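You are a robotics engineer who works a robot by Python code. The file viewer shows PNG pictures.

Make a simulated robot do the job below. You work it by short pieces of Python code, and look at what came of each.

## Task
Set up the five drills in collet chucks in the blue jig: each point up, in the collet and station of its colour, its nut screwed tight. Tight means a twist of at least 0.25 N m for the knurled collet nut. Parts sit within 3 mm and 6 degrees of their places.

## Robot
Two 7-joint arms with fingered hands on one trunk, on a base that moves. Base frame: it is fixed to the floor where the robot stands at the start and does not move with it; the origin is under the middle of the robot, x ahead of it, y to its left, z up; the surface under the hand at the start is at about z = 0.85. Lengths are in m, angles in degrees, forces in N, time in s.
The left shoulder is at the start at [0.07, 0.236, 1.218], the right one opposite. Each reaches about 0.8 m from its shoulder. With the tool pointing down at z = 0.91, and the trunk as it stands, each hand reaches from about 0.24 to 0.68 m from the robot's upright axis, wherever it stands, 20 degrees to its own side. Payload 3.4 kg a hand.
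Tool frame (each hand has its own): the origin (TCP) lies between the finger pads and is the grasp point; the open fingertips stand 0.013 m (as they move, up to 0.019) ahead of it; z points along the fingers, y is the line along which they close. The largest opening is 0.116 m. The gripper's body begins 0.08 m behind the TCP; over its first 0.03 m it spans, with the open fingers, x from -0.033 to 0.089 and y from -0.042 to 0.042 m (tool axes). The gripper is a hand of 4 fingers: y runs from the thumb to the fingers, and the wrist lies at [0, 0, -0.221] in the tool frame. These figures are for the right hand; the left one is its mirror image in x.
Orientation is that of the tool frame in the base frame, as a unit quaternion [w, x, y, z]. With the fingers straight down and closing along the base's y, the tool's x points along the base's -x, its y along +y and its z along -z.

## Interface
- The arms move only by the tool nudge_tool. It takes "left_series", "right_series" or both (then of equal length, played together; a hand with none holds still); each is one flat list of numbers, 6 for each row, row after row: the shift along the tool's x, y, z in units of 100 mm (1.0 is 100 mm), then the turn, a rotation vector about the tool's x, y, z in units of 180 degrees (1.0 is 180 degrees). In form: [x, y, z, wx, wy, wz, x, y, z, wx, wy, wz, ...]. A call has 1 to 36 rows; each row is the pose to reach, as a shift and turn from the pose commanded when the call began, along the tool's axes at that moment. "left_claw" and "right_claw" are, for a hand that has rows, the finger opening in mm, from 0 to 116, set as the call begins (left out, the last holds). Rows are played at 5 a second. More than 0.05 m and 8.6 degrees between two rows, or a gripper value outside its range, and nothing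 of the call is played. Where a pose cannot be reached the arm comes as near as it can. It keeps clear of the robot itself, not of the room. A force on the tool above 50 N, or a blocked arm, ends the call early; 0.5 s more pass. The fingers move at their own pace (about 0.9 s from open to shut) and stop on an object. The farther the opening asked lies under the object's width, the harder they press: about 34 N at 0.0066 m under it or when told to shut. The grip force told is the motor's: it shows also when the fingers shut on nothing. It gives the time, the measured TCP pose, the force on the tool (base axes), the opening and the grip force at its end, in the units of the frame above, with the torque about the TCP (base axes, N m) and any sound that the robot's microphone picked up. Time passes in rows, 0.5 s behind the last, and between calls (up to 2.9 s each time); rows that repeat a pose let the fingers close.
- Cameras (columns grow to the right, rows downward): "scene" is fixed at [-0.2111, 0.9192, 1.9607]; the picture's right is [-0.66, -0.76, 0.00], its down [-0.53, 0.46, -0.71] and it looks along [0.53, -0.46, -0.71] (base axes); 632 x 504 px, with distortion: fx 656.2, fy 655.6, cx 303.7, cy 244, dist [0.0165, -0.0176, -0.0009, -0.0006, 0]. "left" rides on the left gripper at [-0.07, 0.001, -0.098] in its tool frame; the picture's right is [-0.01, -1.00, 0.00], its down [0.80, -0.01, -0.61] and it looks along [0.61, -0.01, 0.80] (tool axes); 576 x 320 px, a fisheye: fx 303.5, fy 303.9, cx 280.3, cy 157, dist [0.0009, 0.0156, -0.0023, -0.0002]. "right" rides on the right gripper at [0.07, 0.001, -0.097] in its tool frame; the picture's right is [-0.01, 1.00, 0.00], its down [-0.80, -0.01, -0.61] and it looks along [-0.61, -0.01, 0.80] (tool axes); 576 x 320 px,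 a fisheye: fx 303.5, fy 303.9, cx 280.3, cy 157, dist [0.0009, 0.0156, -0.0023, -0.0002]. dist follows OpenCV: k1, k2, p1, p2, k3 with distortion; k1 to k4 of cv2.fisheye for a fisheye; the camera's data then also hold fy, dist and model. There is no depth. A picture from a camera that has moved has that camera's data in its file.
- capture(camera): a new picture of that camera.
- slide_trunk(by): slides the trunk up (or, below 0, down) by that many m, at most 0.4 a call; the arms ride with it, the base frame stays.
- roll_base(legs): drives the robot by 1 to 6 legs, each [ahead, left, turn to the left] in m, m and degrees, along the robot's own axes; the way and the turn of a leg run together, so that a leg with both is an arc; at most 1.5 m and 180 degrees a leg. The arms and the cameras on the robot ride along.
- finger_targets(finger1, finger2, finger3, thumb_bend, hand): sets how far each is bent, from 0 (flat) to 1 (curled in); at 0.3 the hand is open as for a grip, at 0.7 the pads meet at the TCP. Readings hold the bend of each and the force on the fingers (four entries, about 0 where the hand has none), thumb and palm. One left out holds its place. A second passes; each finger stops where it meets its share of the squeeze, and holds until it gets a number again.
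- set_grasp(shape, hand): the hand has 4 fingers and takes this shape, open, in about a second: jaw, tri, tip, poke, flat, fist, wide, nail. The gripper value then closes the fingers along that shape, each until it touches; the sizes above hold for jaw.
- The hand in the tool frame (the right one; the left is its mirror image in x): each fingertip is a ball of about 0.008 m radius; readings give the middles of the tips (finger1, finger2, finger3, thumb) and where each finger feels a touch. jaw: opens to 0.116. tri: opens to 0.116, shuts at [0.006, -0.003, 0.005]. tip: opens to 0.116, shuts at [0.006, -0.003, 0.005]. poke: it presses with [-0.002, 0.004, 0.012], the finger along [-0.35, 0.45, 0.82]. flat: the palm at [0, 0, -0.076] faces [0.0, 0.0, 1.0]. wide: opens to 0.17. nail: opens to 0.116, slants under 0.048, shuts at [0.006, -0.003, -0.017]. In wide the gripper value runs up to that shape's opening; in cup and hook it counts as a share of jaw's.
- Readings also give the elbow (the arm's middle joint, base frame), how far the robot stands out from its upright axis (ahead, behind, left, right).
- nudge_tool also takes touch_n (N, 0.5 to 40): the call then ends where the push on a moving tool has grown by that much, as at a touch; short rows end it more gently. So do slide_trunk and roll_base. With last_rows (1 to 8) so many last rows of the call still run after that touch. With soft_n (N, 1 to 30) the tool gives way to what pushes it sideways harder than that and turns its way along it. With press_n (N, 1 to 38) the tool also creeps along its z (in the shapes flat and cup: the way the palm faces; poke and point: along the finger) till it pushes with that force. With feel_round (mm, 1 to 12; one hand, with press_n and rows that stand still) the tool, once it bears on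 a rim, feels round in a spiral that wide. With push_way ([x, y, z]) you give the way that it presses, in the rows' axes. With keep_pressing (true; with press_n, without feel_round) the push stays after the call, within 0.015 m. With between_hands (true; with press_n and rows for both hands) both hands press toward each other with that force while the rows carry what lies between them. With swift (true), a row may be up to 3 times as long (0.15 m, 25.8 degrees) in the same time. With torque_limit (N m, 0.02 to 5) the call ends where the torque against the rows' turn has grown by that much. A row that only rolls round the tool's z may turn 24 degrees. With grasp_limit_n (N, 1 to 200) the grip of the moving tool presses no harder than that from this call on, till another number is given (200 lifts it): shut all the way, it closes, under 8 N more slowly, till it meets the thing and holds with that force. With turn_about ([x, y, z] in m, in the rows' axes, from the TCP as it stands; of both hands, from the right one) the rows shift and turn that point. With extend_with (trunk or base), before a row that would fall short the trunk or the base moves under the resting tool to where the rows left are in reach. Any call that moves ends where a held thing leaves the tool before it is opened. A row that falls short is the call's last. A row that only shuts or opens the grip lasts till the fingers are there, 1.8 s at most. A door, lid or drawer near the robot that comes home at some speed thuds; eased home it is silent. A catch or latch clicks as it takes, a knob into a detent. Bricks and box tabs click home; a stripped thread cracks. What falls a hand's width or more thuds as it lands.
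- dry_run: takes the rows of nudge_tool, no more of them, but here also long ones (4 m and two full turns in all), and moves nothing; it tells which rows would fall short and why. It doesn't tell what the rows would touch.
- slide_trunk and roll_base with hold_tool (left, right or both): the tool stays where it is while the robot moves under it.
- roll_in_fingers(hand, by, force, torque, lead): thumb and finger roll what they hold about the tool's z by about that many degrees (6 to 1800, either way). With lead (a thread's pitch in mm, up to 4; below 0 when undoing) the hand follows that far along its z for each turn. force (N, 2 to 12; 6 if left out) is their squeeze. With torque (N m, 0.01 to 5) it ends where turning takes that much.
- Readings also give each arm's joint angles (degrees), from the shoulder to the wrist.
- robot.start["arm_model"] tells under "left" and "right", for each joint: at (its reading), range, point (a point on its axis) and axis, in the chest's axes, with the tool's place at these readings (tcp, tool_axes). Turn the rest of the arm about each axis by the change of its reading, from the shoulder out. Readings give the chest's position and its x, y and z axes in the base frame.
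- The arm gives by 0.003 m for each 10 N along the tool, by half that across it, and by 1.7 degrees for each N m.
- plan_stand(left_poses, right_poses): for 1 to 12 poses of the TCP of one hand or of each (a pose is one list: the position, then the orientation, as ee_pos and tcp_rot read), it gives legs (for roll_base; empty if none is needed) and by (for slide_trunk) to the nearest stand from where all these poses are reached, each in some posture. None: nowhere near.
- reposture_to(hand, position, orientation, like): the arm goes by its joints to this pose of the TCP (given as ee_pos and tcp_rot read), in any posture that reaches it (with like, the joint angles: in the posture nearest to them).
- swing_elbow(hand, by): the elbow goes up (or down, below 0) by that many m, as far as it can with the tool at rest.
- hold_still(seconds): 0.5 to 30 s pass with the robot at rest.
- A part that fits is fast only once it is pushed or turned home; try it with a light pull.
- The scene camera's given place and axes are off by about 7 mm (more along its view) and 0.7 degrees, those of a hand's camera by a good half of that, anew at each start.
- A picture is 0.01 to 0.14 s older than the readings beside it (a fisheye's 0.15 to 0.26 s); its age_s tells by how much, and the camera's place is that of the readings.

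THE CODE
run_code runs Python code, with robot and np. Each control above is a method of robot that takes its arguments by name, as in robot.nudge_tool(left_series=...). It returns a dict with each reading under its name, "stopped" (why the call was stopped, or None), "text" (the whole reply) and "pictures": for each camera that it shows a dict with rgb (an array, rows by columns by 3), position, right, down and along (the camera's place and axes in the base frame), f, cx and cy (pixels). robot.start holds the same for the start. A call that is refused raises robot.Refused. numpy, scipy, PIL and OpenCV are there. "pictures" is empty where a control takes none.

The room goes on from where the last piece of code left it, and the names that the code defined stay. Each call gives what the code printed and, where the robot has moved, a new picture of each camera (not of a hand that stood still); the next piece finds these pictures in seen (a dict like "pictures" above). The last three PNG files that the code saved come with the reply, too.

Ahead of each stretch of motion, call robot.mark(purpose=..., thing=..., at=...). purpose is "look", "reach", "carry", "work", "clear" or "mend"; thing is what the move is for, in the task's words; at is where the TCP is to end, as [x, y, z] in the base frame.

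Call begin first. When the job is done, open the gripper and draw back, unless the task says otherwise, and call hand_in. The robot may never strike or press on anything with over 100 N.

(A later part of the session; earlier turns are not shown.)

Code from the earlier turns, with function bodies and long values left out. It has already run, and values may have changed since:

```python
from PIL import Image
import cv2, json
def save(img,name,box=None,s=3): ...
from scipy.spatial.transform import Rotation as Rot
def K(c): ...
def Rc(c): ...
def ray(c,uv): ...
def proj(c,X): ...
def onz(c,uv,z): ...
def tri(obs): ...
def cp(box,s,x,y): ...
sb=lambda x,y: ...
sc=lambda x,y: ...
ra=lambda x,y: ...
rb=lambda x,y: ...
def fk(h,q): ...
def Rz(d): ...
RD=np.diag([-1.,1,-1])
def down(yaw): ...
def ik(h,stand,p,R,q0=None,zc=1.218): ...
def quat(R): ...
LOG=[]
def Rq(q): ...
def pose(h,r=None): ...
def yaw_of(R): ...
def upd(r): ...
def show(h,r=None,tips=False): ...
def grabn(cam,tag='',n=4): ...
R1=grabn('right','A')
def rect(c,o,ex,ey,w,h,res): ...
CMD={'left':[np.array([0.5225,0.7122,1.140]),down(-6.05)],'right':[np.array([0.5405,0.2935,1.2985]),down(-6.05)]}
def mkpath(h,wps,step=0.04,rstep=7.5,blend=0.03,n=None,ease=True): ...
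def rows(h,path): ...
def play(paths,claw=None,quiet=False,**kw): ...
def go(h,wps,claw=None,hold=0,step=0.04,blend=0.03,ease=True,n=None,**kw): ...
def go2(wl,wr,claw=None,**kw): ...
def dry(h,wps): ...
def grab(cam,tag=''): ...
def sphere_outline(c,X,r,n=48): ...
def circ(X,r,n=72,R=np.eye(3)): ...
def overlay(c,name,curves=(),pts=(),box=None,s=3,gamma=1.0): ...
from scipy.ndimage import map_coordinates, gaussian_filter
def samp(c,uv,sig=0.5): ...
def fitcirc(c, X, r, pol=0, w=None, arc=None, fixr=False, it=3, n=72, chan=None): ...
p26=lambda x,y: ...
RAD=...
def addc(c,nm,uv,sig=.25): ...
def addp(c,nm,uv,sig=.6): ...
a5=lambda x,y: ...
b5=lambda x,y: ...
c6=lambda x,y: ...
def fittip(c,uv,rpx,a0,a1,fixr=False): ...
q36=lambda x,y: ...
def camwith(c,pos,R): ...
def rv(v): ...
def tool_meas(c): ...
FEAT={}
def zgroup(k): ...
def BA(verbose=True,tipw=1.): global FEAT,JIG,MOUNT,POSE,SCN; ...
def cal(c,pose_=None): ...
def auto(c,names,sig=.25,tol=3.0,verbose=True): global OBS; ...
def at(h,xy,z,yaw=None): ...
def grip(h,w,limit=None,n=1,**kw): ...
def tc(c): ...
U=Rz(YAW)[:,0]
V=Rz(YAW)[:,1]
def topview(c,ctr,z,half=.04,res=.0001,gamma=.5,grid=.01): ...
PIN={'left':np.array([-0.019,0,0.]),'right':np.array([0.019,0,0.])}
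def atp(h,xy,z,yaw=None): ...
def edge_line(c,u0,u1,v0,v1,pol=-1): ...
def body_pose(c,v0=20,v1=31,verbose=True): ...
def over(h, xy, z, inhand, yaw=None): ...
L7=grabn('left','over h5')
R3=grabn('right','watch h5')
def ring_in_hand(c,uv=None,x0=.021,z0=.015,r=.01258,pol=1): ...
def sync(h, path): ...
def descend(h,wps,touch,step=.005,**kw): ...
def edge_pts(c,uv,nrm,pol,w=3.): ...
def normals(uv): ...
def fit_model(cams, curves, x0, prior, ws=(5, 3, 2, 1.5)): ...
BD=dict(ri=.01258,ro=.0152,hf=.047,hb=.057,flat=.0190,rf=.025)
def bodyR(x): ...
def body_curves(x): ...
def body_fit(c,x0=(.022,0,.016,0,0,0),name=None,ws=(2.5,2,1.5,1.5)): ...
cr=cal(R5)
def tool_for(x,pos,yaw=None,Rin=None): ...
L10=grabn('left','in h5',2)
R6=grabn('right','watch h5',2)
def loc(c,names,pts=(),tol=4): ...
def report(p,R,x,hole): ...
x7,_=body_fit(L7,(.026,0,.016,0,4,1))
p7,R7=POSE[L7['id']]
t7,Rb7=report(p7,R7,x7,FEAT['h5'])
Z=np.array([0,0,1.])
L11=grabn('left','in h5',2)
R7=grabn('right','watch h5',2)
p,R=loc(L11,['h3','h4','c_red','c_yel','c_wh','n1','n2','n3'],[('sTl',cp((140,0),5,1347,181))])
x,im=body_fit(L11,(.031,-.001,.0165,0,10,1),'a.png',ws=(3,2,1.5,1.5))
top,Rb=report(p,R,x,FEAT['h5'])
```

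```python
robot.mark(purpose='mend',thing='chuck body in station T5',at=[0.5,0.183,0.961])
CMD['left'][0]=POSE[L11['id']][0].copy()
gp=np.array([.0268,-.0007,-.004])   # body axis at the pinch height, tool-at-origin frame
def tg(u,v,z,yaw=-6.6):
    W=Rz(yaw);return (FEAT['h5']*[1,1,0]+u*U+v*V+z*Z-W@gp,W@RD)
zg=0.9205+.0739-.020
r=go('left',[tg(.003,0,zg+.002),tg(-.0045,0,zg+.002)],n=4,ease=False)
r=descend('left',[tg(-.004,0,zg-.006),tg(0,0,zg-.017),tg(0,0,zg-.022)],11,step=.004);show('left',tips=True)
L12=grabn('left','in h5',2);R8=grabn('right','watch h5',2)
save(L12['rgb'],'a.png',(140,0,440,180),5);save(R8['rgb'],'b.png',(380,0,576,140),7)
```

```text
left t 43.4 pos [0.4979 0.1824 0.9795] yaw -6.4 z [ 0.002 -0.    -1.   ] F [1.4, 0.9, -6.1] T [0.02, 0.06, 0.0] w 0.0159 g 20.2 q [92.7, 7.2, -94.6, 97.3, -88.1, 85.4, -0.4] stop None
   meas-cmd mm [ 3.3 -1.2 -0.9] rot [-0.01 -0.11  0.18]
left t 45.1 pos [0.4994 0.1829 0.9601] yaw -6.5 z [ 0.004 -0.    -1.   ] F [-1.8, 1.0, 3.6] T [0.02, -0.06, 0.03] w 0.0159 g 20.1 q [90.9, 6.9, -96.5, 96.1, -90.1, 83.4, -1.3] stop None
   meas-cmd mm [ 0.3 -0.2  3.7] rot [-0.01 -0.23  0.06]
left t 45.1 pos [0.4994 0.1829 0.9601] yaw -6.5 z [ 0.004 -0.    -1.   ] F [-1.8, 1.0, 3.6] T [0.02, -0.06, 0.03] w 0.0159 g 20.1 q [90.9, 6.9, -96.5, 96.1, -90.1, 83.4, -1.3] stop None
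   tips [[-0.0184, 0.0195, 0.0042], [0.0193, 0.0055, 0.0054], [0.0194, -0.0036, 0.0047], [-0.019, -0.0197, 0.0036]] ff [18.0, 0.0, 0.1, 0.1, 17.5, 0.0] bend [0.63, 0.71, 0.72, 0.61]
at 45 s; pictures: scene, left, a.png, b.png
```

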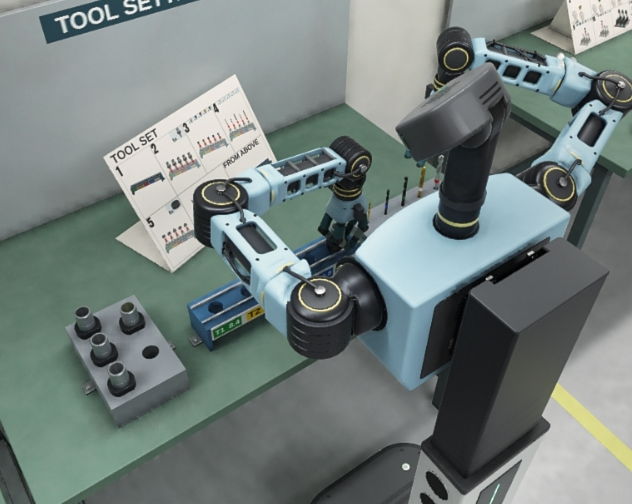

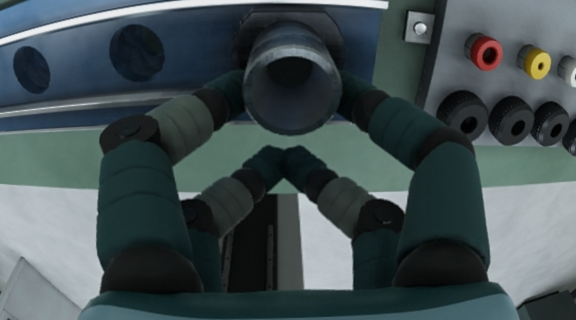

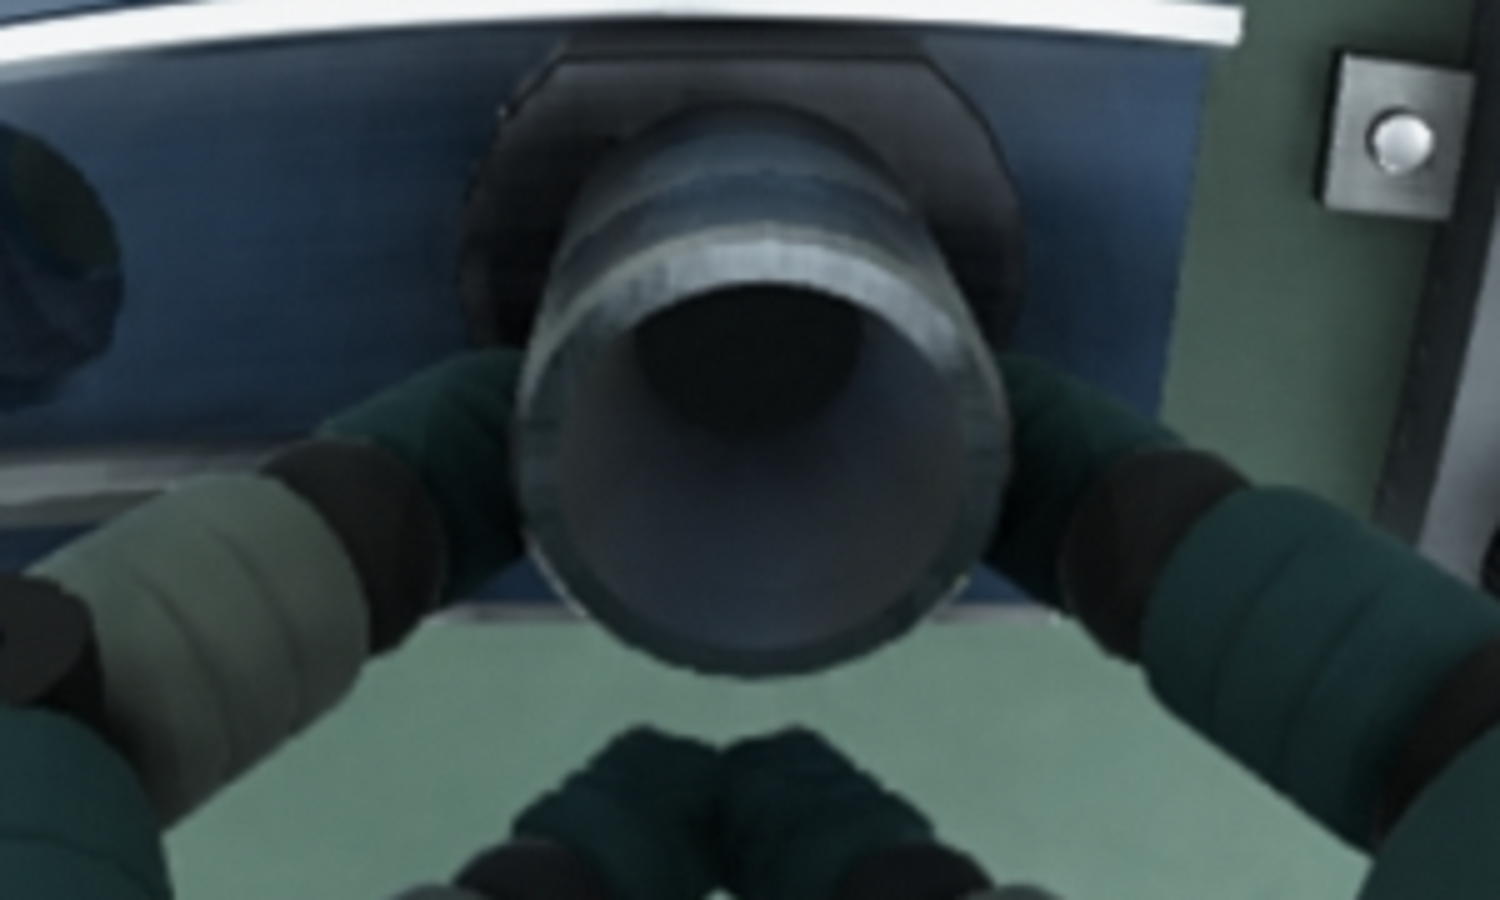

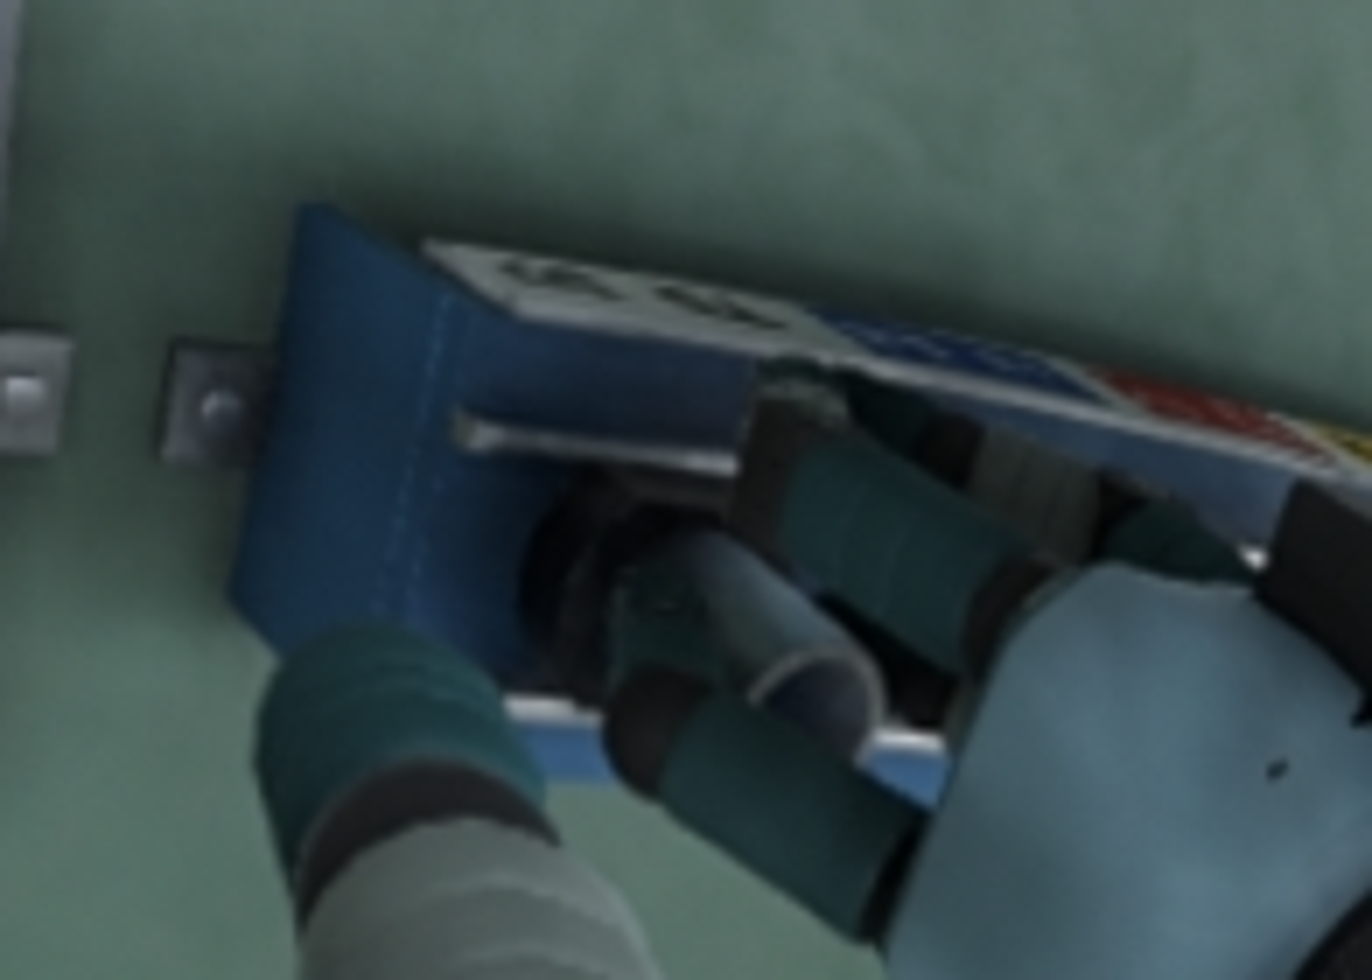

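```python
p,R=loc(L12,['h3','h4','c_red','c_yel','n1','n2'],[('sTl',cp((140,0),5,1400,142))])
x,im=body_fit(L12,(.0268,-.0007,.017,0,0,.5),ws=(3,2,1.5,1.5));top,Rb=report(p,R,x,FEAT['h5'])
CMD['left'][0]=p-[0,0,.002]
PIN['left']=np.array([-0.0187,0,0.])
robot.mark(purpose='clear',thing='chuck body in T5',at=list(p+[0,0,.06]))
p,R=CMD['left']
r=play({'left':[(p+[0,0,.001],R)]*3},{'left':46})
t=atp('left',FEAT['b1'],0.997)
robot.mark(purpose='reach',thing='second chuck body',at=list(t[0]))
r=go('left',[(p+[0,0,.065],R),(t[0]+[0,0,.03],t[1]),t],blend=.035,hold=1);show('left',tips=True)
L13=grabn('left','pre b1');save(L13['rgb'],'a.png',None,2.6)
```

```text
loc ['h3', 'h4', 'c_red', 'c_yel', 'n1', 'n2'] [0.5    0.1833 0.9611] vs cmd [0.9 0.2 4.7] [-0.06 -0.08  0.14]
body in hand [26.9 -0.7 16.2] tilt [0.3 1.2 1.1] mad 0.08
  depth 0 [ 1.1  0.3 56.7]
  depth 0.057 [-0.   0.4 -0.3]
  depth 0.076 [ -0.4   0.5 -19.3]
  depth 0.105 [ -1.    0.6 -48.3]
  depth 0.12 [ -1.3   0.7 -63.2]
left t 47.9 pos [0.501  0.1825 0.9578] yaw -6.5 z [ 0.002 -0.    -1.   ] F [-0.9, -0.6, 0.3] T [0.02, 0.0, -0.03] w 0.0464 g 0.1 q [90.7, 6.8, -96.7, 96.1, -90.3, 83.3, -1.2] stop None
   meas-cmd mm [ 1.  -0.8 -2.3] rot [-0.01 -0.11  0.06]
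left t 53.1 pos [0.6146 0.6411 0.9918] yaw -6.1 z [-0.004 -0.004 -1.   ] F [-0.7, -0.5, 0.1] T [0.01, 0.03, -0.02] w 0.0464 g 0.0 q [91.6, 78.3, -92.1, 101.3, -89.6, 89.3, -67.0] stop None
   meas-cmd mm [ 0.4  0.3 -5.2] rot [-0.22  0.24 -0.07]
left t 53.1 pos [0.6146 0.6411 0.9918] yaw -6.1 z [-0.004 -0.004 -1.   ] F [-0.7, -0.5, 0.1] T [0.01, 0.03, -0.02] w 0.0464 g 0.0 q [91.6, 78.3, -92.1, 101.3, -89.6, 89.3, -67.0] stop None
   tips [[-0.0182, 0.0311, 0.004], [0.019, 0.0308, 0.0052], [0.019, -0.0308, 0.0038], [-0.0189, -0.0309, 0.0039]] ff [0.1, 0.1, 0.0, 0.0, 0.0, 0.0] bend [0.54, 0.54, 0.54, 0.54]
at 53 s; pictures: scene, left, a.png
```

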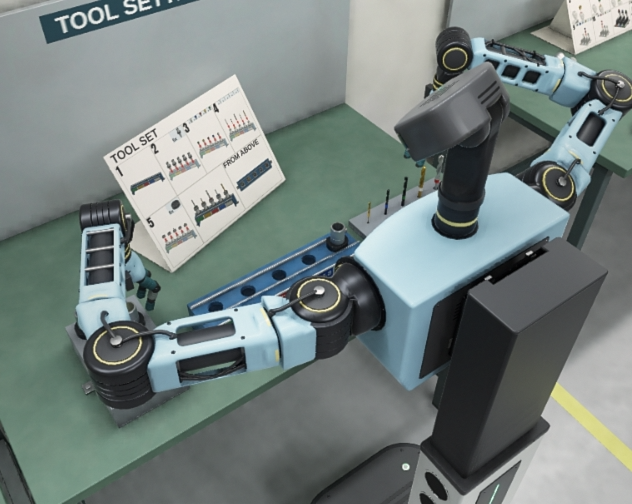

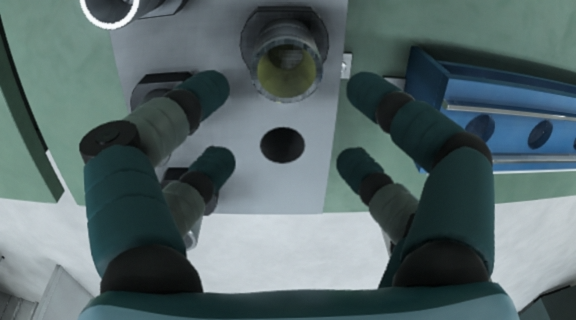

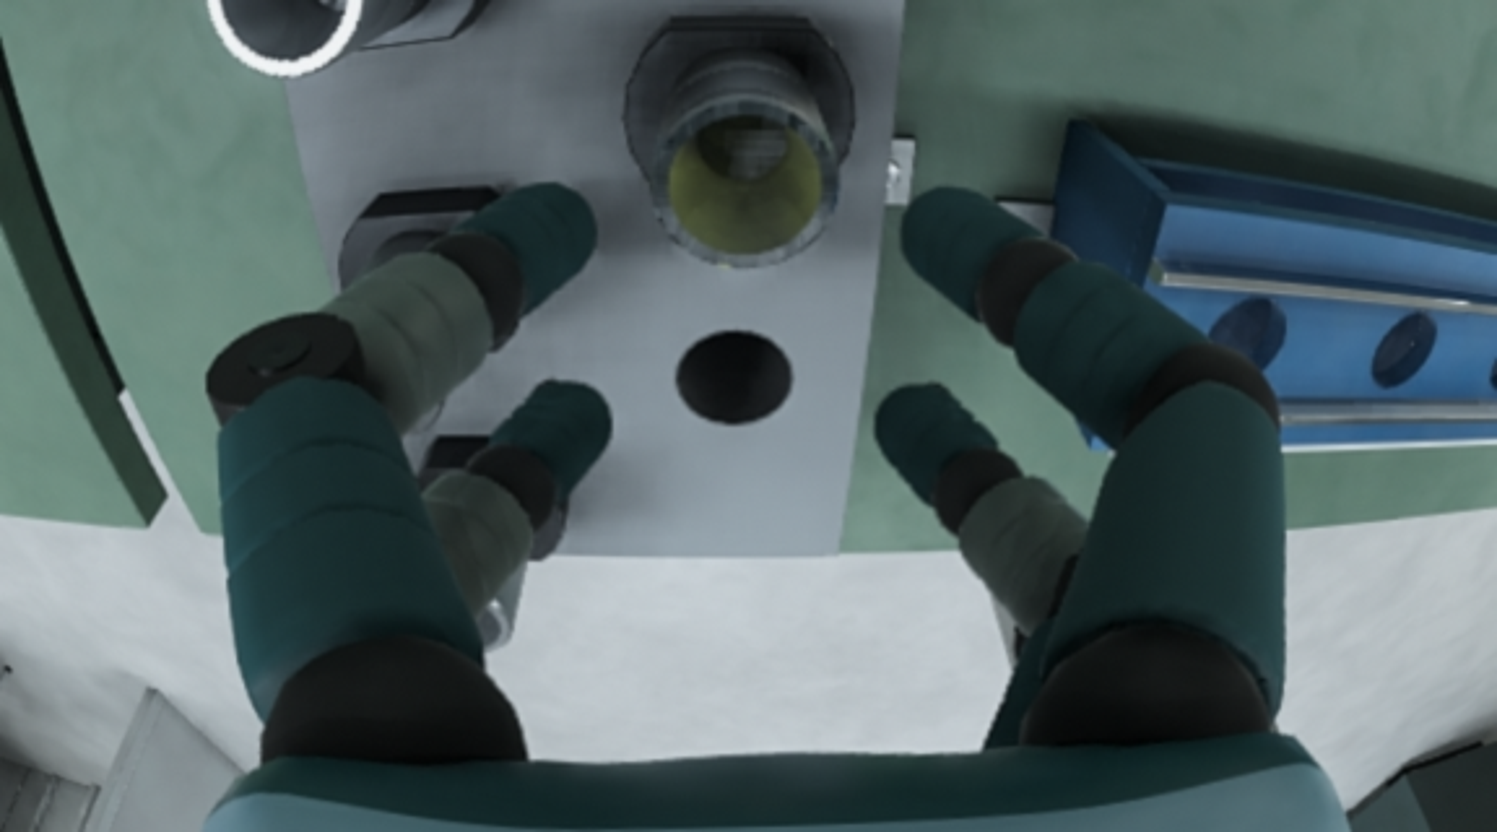

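```python
RAD['b']=(.01258,1)
FEAT['k2']=np.r_[FEAT['b2'][:2],.914]
_zg=zgroup
def zgroup(k): return 'blk' if k[0]=='k' else _zg(k)
RAD['k']=(.0159,1)
p,R=loc(L13,['b1','b3','h2','k2'],[('blkB',p26(838,554))])
print('b1 in hand',RD@R.T@(FEAT['b1']-p)*1000,FEAT['b1'],FEAT['k2'],FEAT['b2'])
x,im=body_fit(L13,(*(RD@R.T@(FEAT['b1']-p)),0,0,0),'a.png')
BA()
```

```text
loc ['b1', 'h2', 'k2'] [0.6132 0.6411 0.9923] vs cmd [-1.   0.4 -4.7] [-0.21  0.12 -0.07]
b1 in hand [ 19.5371   0.0188 -21.5103] [0.6326 0.639  0.9707] [0.5529 0.6473 0.9142] [0.5534 0.6473 0.9707]
body in hand [ 19.7   0.1 -20.9] tilt [-0.6  0.7  0.6] mad 0.08
cost 40.44734387361309 614 tip [0.008  0.0004]
left [ 1.7955  3.6824 -3.5446] [ 0.3515  0.464  -0.2233] sd [0.7 0.3 1.4]
right [ 3.9004  0.1465 -6.1094] [ 0.2121 -0.0144 -0.3093] sd [0.7 0.5 1.3]
scene [-0.6915  1.8915 -4.382 ] [-0.1081 -0.2167 -0.2371] sd [4.5 3.5 4.3]
1 right start d [0.8 0.8 0.5] [-0.01 -0.02  0.04] vs cmd None
4 right A d [-0.5  0.1  0. ] [ 0.02  0.02 -0.  ] vs cmd (array([0.3, 0.2, 0.1]), array([-0.23,  0.11, -0.01]))
5 left A d [-0.3 -1.4  0.9] [-0.04  0.    0.01] vs cmd (array([-0.5, -1. ,  0. ]), array([-0.25,  0.22, -0.04]))
6 left above b2 d [ 0.6  0.8 -0.6] [ 0.01  0.   -0.03] vs cmd (array([-1.4, -2.2,  0.6]), array([-0.13,  0.15,  0.02]))
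7 right wait d [-0.3 -0.7 -0.5] [-0.04  0.01  0.03] vs cmd (array([-0.1, -2.1,  2.3]), array([-0.15,  0.03,  0.03]))
8 left pre b2 d [-0.1  0.7  1.1] [-0.01  0.01 -0.01] vs cmd (array([-2.2, -2.1,  0.5]), array([-0.15,  0.09, -0.04]))
9 left grip b2 d [ 1.  -0.1 -0.4] [ 0.01 -0.03  0.05] vs cmd (array([-1.2, -2.3, -0.9]), array([-0.12,  0.19, -0.04]))
12 left over h5 d [ 0.2 -0.1  0.4] [ 0.1   0.02 -0.01] vs cmd (array([-1.7, -3.3,  2.6]), array([ 0.24,  0.27, -0.08]))
14 left in h5 d [-1.8  0.4 -1. ] [-0.05  0.01  0.02] vs cmd (array([ 0.5, -4.9, 25.2]), array([ 0.06,  0.01, -0.07]))
16 left in h5 d [-0.  -0.9 -0.5] [-0.02  0.   -0.06] vs cmd (array([-0.7,  2.3, -0.3]), array([-0.25, -0.21, -0.08]))
17 right watch h5 d [-0.1  0.7  0.2] [ 0.01  0.   -0.05] vs cmd (array([-0.1, -1.6, -0.6]), array([-0.05,  0.07,  0.  ]))
18 left in h5 d [ 0.4  0.1 -0.2] [-0.01 -0.02  0.02] vs cmd (array([ 0.6,  1.2, -0.1]), array([0.09, 0.  , 0.13]))
20 left in h5 d [-0.8  0.3 -0.1] [-0.01 -0.04  0.04] vs cmd (array([-1.1,  0.8, -0.3]), array([-0.13, -0.14,  0.11]))
22 left in h5 d [ 0.8 -0.7  0.3] [ 0.01  0.05 -0.01] vs cmd (array([0.9, 0.2, 4.6]), array([-0.06, -0.08,  0.14]))
24 left pre b1 d [-0.1 -0.4  0.1] [ 0.01  0.02 -0.01] vs cmd (array([-1. ,  0.4, -4.7]), array([-0.21,  0.12, -0.07]))
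[(0, 'b1', array([-0.,  1.]))]
at 53 s; pictures: a.png
```

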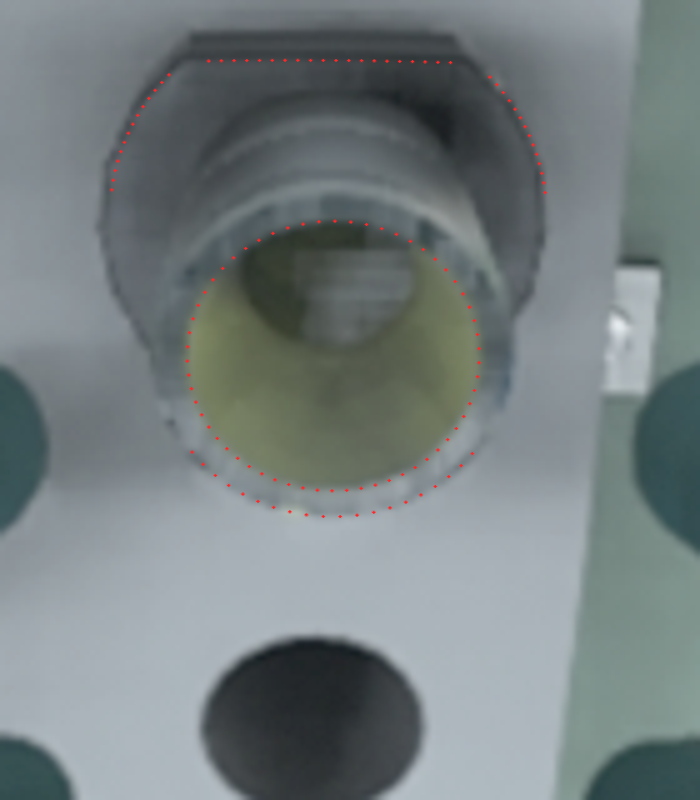

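```python
CMD['left'][0]=POSE[L13['id']][0].copy()
t=atp('left',FEAT['b1'],0.956)
robot.mark(purpose='reach',thing='second chuck body',at=list(t[0]))
r=go('left',[t],step=.025,claw=40)
r=grip('left',23,limit=14,n=3);print(r.get('left_touch'))
L14=grabn('left','grip b1',2);x,im=body_fit(L14,(.019,0,.015,0,0,.5),'a.png',ws=(4,2,1.5,1.5))
```

```text
left t 54.2 pos [0.6149 0.639  0.9573] yaw -6.1 z [-0.006 -0.004 -1.   ] F [-0.7, -0.5, -0.1] T [0.02, 0.04, 0.0] w 0.0396 g 0.1 q [87.8, 77.5, -93.8, 100.7, -91.4, 84.2, -66.8] stop None
   meas-cmd mm [ 0.9 -2.   1.3] rot [-0.21  0.36 -0.07]
left t 56.1 pos [0.6152 0.6392 0.957 ] yaw -6.1 z [-0.004 -0.004 -1.   ] F [0.0, 0.3, 0.4] T [0.0, -0.03, 0.02] w 0.0241 g 5.2 q [87.7, 77.6, -93.8, 100.7, -91.4, 84.1, -66.8] stop None
   meas-cmd mm [ 1.2 -1.8  1. ] rot [-0.22  0.24 -0.07]
   tips [[-0.019, 0.0232, 0.0049], [0.0192, 0.015, 0.0028], [0.0187, -0.0137, 0.0038], [-0.0191, -0.0197, 0.0053]] ff [4.5, 0.1, 0.0, 0.1, 3.6, 0.0]
[[-0.017, 0.0178, 0.0045], None, None, [-0.0179, -0.0146, 0.0041]]
body in hand [18.8 -0.4 12.7] tilt [2.6 0.5 0.9] mad 0.18
at 56 s; pictures: scene, left, a.png
```

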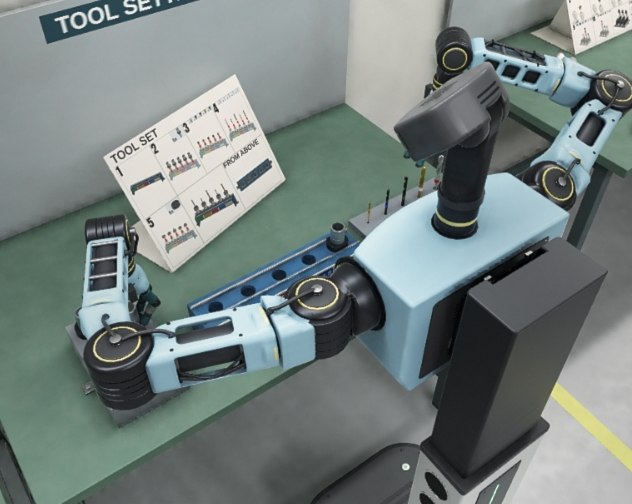

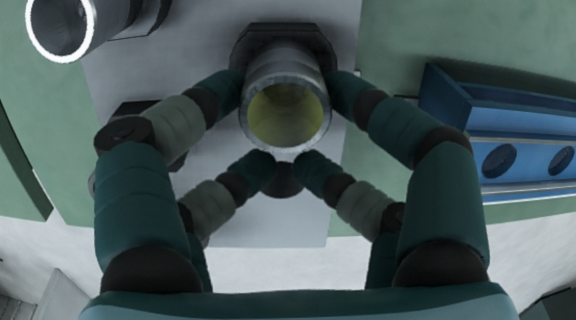

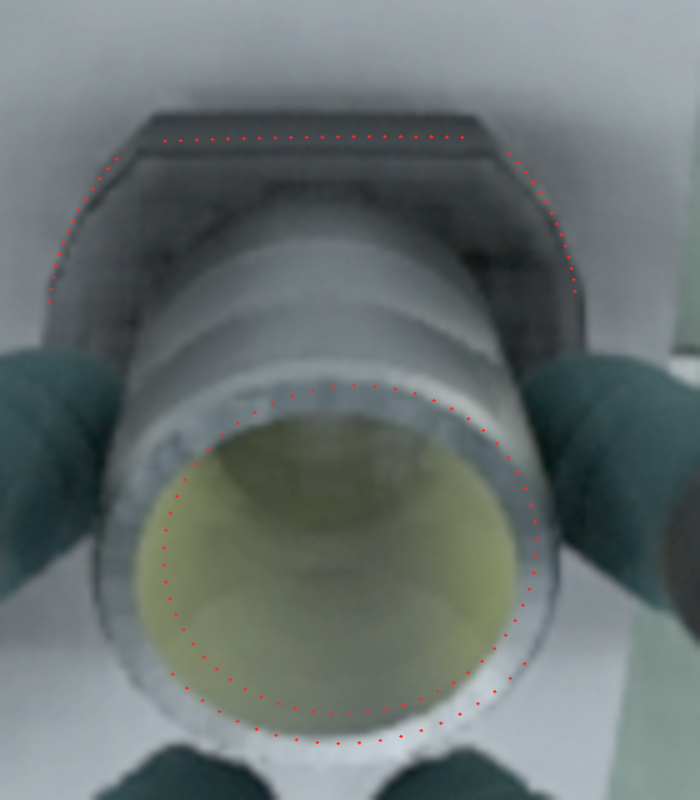

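```python
def score_curves(cams,cv):
    s=0
    for ci,Pts,pol,ins in cv:
        c=cams[ci]
        if 'gr' not in c:
            f=gaussian_filter(np.sqrt(c['rgb'].astype(np.float32)),(1.,1.,0));c['gr']=(np.gradient(f,axis=1),np.gradient(f,axis=0))
        uv=proj(c,Pts);n=normals(uv);n*=np.sign(((uv-proj(c,ins))*n).sum(1).mean());m=uv.astype(np.float32).reshape(1,-1,2)
        gx,gy=[cv2.remap(g,m[...,0],m[...,1],cv2.INTER_LINEAR)[0] for g in c['gr']]
        g=gx*n[:,:1]+gy*n[:,1:]
        s+=np.sum(np.sqrt(np.linalg.norm(g,axis=1))) if pol==0 else np.sum(np.sign(pol*g.mean(1))*np.sqrt(np.abs(g.mean(1))*1.7))
    return s
def body_fit(c,z0=.015,name=None,xr=(.011,.031),box=(220,0,360,160)):
    cc=tc(c);best=None
    for xx in np.arange(xr[0],xr[1],.0005):
        for yy in np.arange(-.004,.0041,.0005):
            X=np.array([xx,yy,z0]);s=score_curves([cc],[(0,circ(X,BD['ri'],40),0,X),(0,circ(X,BD['ro'],40),0,X)])
            if best is None or s>best[0]: best=(s,X)
    X=best[1];best=None
    for ty in np.arange(-8,8.1,.4):
        x0=np.r_[X,0,ty,.5];cv=body_curves(x0);s=score_curves([cc],cv[2:3])+.7*score_curves([cc],cv[3:])
        if best is None or s>best[0]: best=(s,x0)
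    def cur(x):
        o=body_curves(x);o[0]=(0,o[0][1],0,o[0][3]);return o
    x,mad,cv=fit_model([cc],cur,best[1],[.005,.003,.001,3,5,5],(2,1.5,1.5))
    print('body in hand',(x[:3]*1000).round(1),'tilt',x[3:].round(1),'mad %.2f'%mad)
    return x,overlay(c,name,cv,box=box,s=5,gamma=.6)
L14=grabn('left','grip b1',2);show('left',tips=True)
x,im=body_fit(L14,.0145,'a.png')
```

```text
left t 56.1 pos [0.6152 0.6392 0.957 ] yaw -6.1 z [-0.004 -0.004 -1.   ] F [0.0, 0.3, 0.4] T [0.0, -0.03, 0.02] w 0.0241 g 5.2 q [87.7, 77.6, -93.8, 100.7, -91.4, 84.1, -66.8] stop None
   tips [[-0.019, 0.0232, 0.0049], [0.0192, 0.015, 0.0028], [0.0187, -0.0137, 0.0038], [-0.0191, -0.0197, 0.0053]] ff [4.5, 0.1, 0.0, 0.1, 3.6, 0.0] bend [0.59, 0.66, 0.67, 0.61]
body in hand [18.1  1.3 15.1] tilt [ 0.3 -0.8  8.2] mad 0.16
at 56 s; pictures: a.png
```

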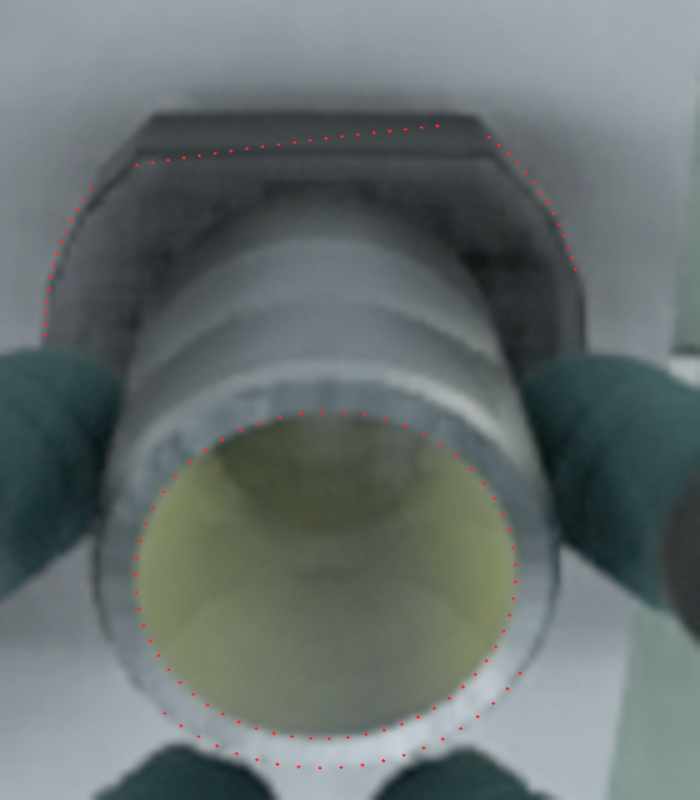

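```python
def body_fit(c,z0=.015,name=None,xr=(.011,.031),box=(220,0,360,160)):
    cc=tc(c);best=None
    for xx in np.arange(xr[0],xr[1],.0005):
        for yy in np.arange(-.004,.0041,.0005):
            X=np.array([xx,yy,z0]);s=score_curves([cc],[(0,circ(X,BD['ri'],40),0,X),(0,circ(X,BD['ro'],40),0,X)])
            if best is None or s>best[0]: best=(s,X)
    X=best[1];best=None
    for ty in np.arange(-7,7.1,.25):
      for yw in(-3,-1.5,0,1.5,3):
        x0=np.r_[X,0,ty,yw];cv=body_curves(x0);P2=cv[2][1];P3=P2+bodyR(x0)@[0,0,BD['hf']-BD['hb']]
        s=score_curves([cc],cv[2:3])+.7*score_curves([cc],[(0,P3,0,X)])
        if best is None or s>best[0]: best=(s,x0)
    def cur(x):
        o=body_curves(x);o[0]=(0,o[0][1],0,o[0][3]);return o
    x,mad,cv=fit_model([cc],cur,best[1],[.005,.003,.001,3,5,3],(1.5,1.5,1.5))
    print('body in hand',(x[:3]*1000).round(1),'tilt',x[3:].round(1),'mad %.2f'%mad)
    return x,overlay(c,name,cv,box=box,s=5,gamma=.6)
x,im=body_fit(L14,.0145,'a.png')
r=upd(robot.hold_still(seconds=0.5));show('left',tips=True);print(r.get('left_touch'))
```

```text
body in hand [18.4  1.4 15.8] tilt [-0.1 -2.   2.2] mad 0.18
left t 56.6 pos [0.6153 0.6393 0.9571] yaw -6.1 z [-0.004 -0.004 -1.   ] F [0.7, 1.1, 0.2] T [-0.01, 0.01, 0.02] w 0.0231 g 4.1 q [87.8, 77.6, -93.8, 100.7, -91.5, 84.1, -66.8] stop None
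   tips [[-0.019, 0.0232, 0.0049], [0.0193, 0.0112, 0.0006], [0.0193, -0.0102, 0.0024], [-0.0191, -0.0197, 0.0053]] ff [7.2, 0.1, 0.1, 0.0, 6.0, 0.0] bend [0.6, 0.69, 0.7, 0.61]
[[-0.0166, 0.0164, 0.0052], None, None, [-0.0162, -0.0135, 0.0038]]
at 57 s; pictures: scene, a.png
```

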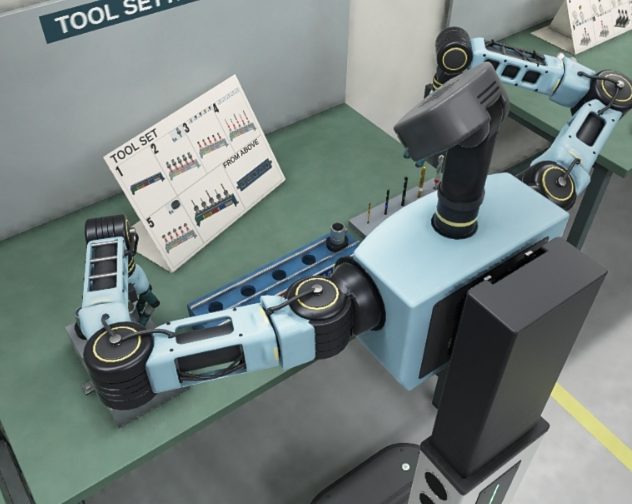

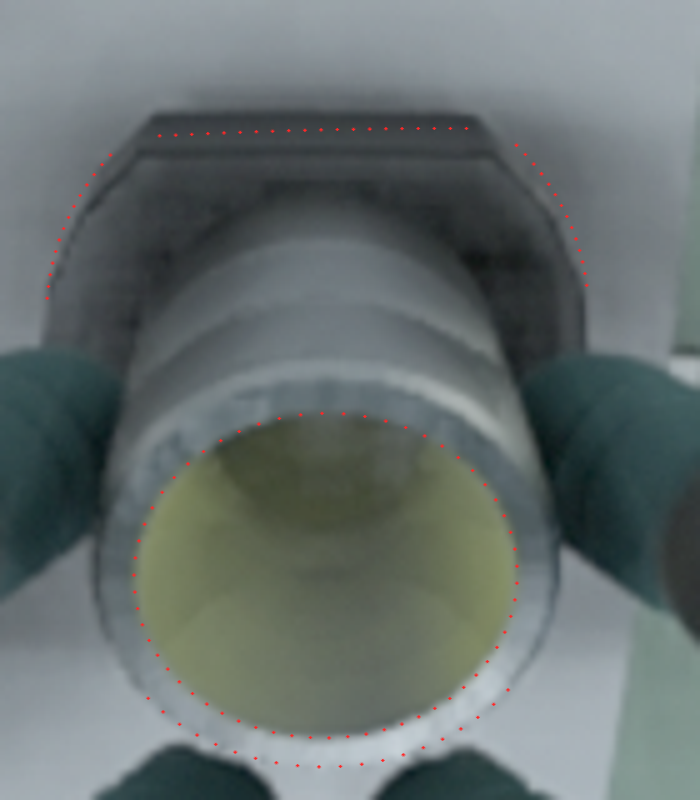

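```python
def score_lin(c,Pts,pol,ins):
    score_curves([c],[]) 
    if 'gr' not in c: score_curves([c],[(0,Pts,pol,ins)])
    uv=proj(c,Pts);n=normals(uv);n*=np.sign(((uv-proj(c,ins))*n).sum(1).mean());m=uv.astype(np.float32).reshape(1,-1,2)
    gx,gy=[cv2.remap(g,m[...,0],m[...,1],cv2.INTER_LINEAR)[0] for g in c['gr']];g=(gx*n[:,:1]+gy*n[:,1:]).mean(1)
    return np.median(np.abs(g)) if pol==0 else np.median(pol*g)
def body_fit(c,z0=.015,name=None,xr=(.011,.031),box=(220,0,360,160)):
    cc=tc(c);best=None
    for xx in np.arange(xr[0],xr[1],.0005):
        for yy in np.arange(-.004,.0041,.0005):
            X=np.array([xx,yy,z0]);s=score_curves([cc],[(0,circ(X,BD['ri'],40),0,X),(0,circ(X,BD['ro'],40),0,X)])
            if best is None or s>best[0]: best=(s,X)
    X=best[1];best=None
    for ty in np.arange(-7,7.1,.2):
      for yw in(-3,-1.5,0,1.5,3):
        x0=np.r_[X,0,ty,yw];P2=body_curves(x0)[2][1];P3=P2+bodyR(x0)@[0,0,BD['hf']-BD['hb']]
        s=score_lin(cc,P2,-1,X)+.3*min(score_lin(cc,P3,0,X),score_lin(cc,P2,0,X))
        if best is None or s>best[0]: best=(s,x0)
    def cur(x):
        o=body_curves(x);o[0]=(0,o[0][1],0,o[0][3]);return o
    x,mad,cv=fit_model([cc],cur,best[1],[.005,.003,.001,3,5,3],(1.5,1.5,1.5))
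    print('body in hand',(x[:3]*1000).round(1),'tilt',x[3:].round(1),'mad %.2f'%mad)
    return x,overlay(c,name,cv,box=box,s=5,gamma=.6)
r=grip('left',0,limit=14,n=3);print(r.get('left_touch'))
L15=grabn('left','grip b1',2)
Image.fromarray(np.hstack([body_fit(c,.0145)[1] for c in(L14,L15)])).save('a.png')
```

```text
left t 57.9 pos [0.6153 0.6392 0.9568] yaw -6.1 z [-0.004 -0.004 -1.   ] F [2.1, 0.4, -0.5] T [0.05, 0.0, 0.02] w 0.0226 g 10.0 q [87.7, 77.5, -93.8, 100.7, -91.5, 84.1, -66.8] stop None
   meas-cmd mm [ 1.3 -1.8  0.8] rot [-0.22  0.24 -0.07]
   tips [[-0.019, 0.0232, 0.0049], [0.0189, 0.0072, -0.0008], [0.0191, -0.0053, -0.0008], [-0.0193, -0.0191, 0.0038]] ff [10.9, 0.0, 0.1, 0.1, 9.9, 0.0]
[[-0.0174, 0.0166, 0.0043], None, None, [-0.0176, -0.0151, 0.0031]]
body in hand [18.3  1.4 15.6] tilt [ 0.1 -1.7  1. ] mad 0.10
body in hand [18.   1.3 15.7] tilt [ 0.2 -1.4  1.5] mad 0.14
at 58 s; pictures: scene, a.png
```

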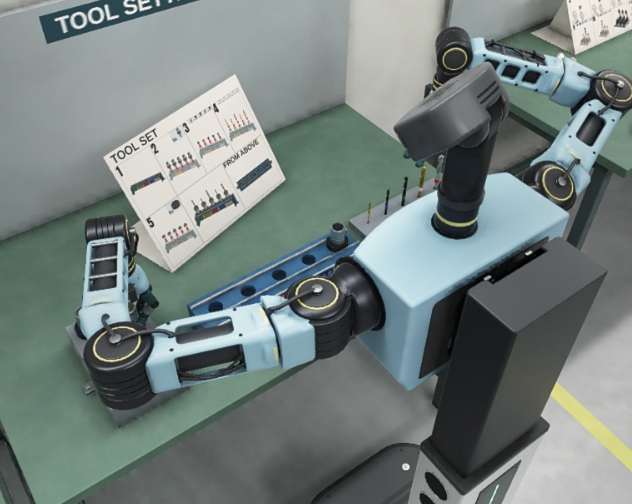

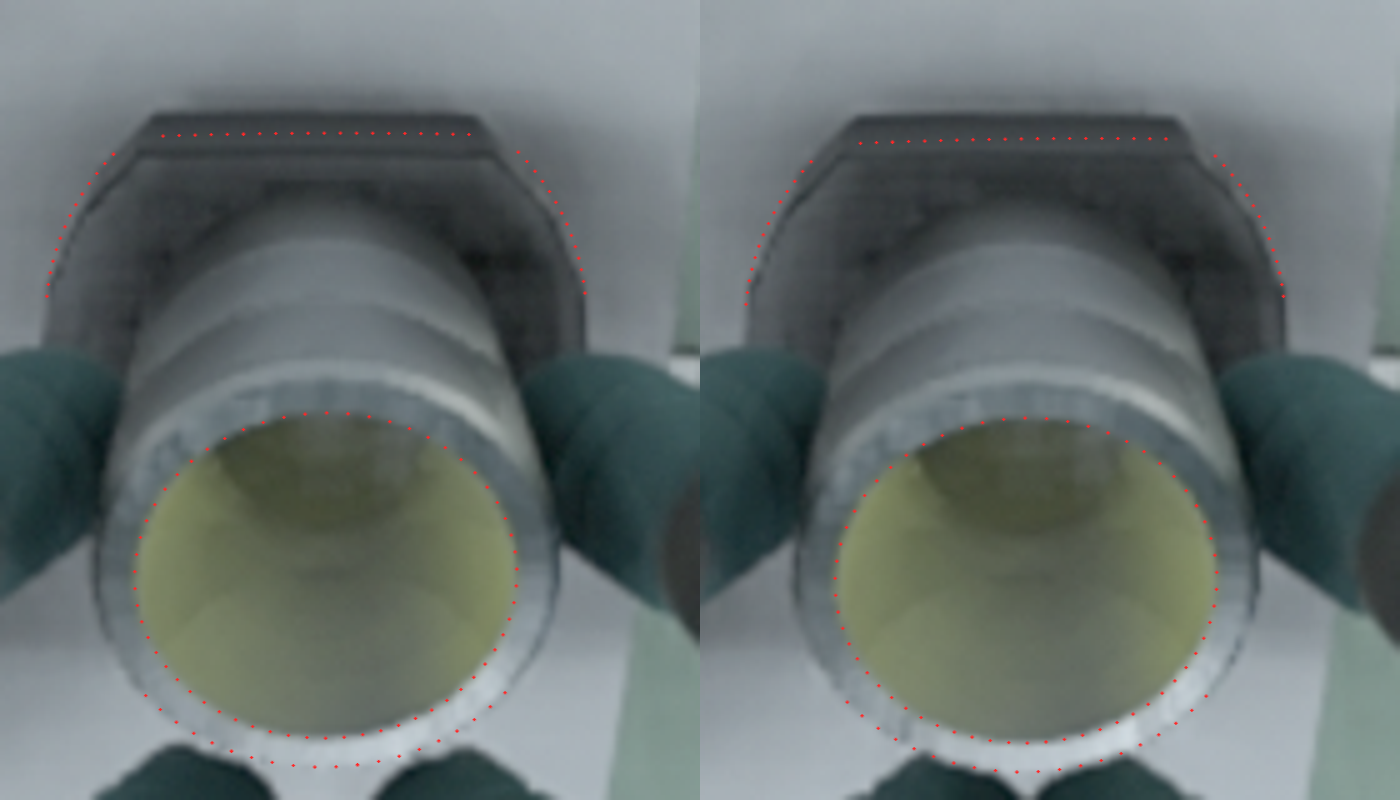

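```python
p,R=CMD['left'];t=over('left',FEAT['h2'],1.034,(.0185,.0013))
robot.mark(purpose='carry',thing='chuck body to station T2',at=list(t[0]))
r=go('left',[(p+[0,0,.092],R,.022),t],step=.03,hold=1);show('left',tips=True);print(r.get('left_touch'))
L16=grabn('left','over h2',2);save(L16['rgb'],'b.png',None,2.6)
x,im=body_fit(L16,.0145,'a.png')
```

```text
left t 62.0 pos [0.5328 0.412  1.0357] yaw -6.1 z [-0.006 -0.004 -1.   ] F [-0.8, 0.2, -4.7] T [0.04, 0.08, -0.02] w 0.0208 g 13.9 q [97.3, 54.4, -89.4, 123.0, -82.7, 93.1, -21.2] stop None
   meas-cmd mm [ 2.  -1.1  1.7] rot [-0.21  0.36 -0.07]
left t 62.0 pos [0.5328 0.412  1.0357] yaw -6.1 z [-0.006 -0.004 -1.   ] F [-0.8, 0.2, -4.7] T [0.04, 0.08, -0.02] w 0.0208 g 13.9 q [97.3, 54.4, -89.4, 123.0, -82.7, 93.1, -21.2] stop None
   tips [[-0.0191, 0.0229, 0.0048], [0.0193, 0.006, 0.0], [0.0191, -0.0053, -0.0008], [-0.0183, -0.0196, 0.0035]] ff [13.0, 0.0, 0.0, 0.1, 13.0, 0.1] bend [0.6, 0.72, 0.72, 0.62]
[[-0.0172, 0.017, 0.0052], None, None, [-0.0165, -0.0137, 0.0045]]
body in hand [15.   1.3 12.4] tilt [ 0.7 -1.  -1.1] mad 0.13
at 62 s; pictures: scene, left, b.png, a.png
```

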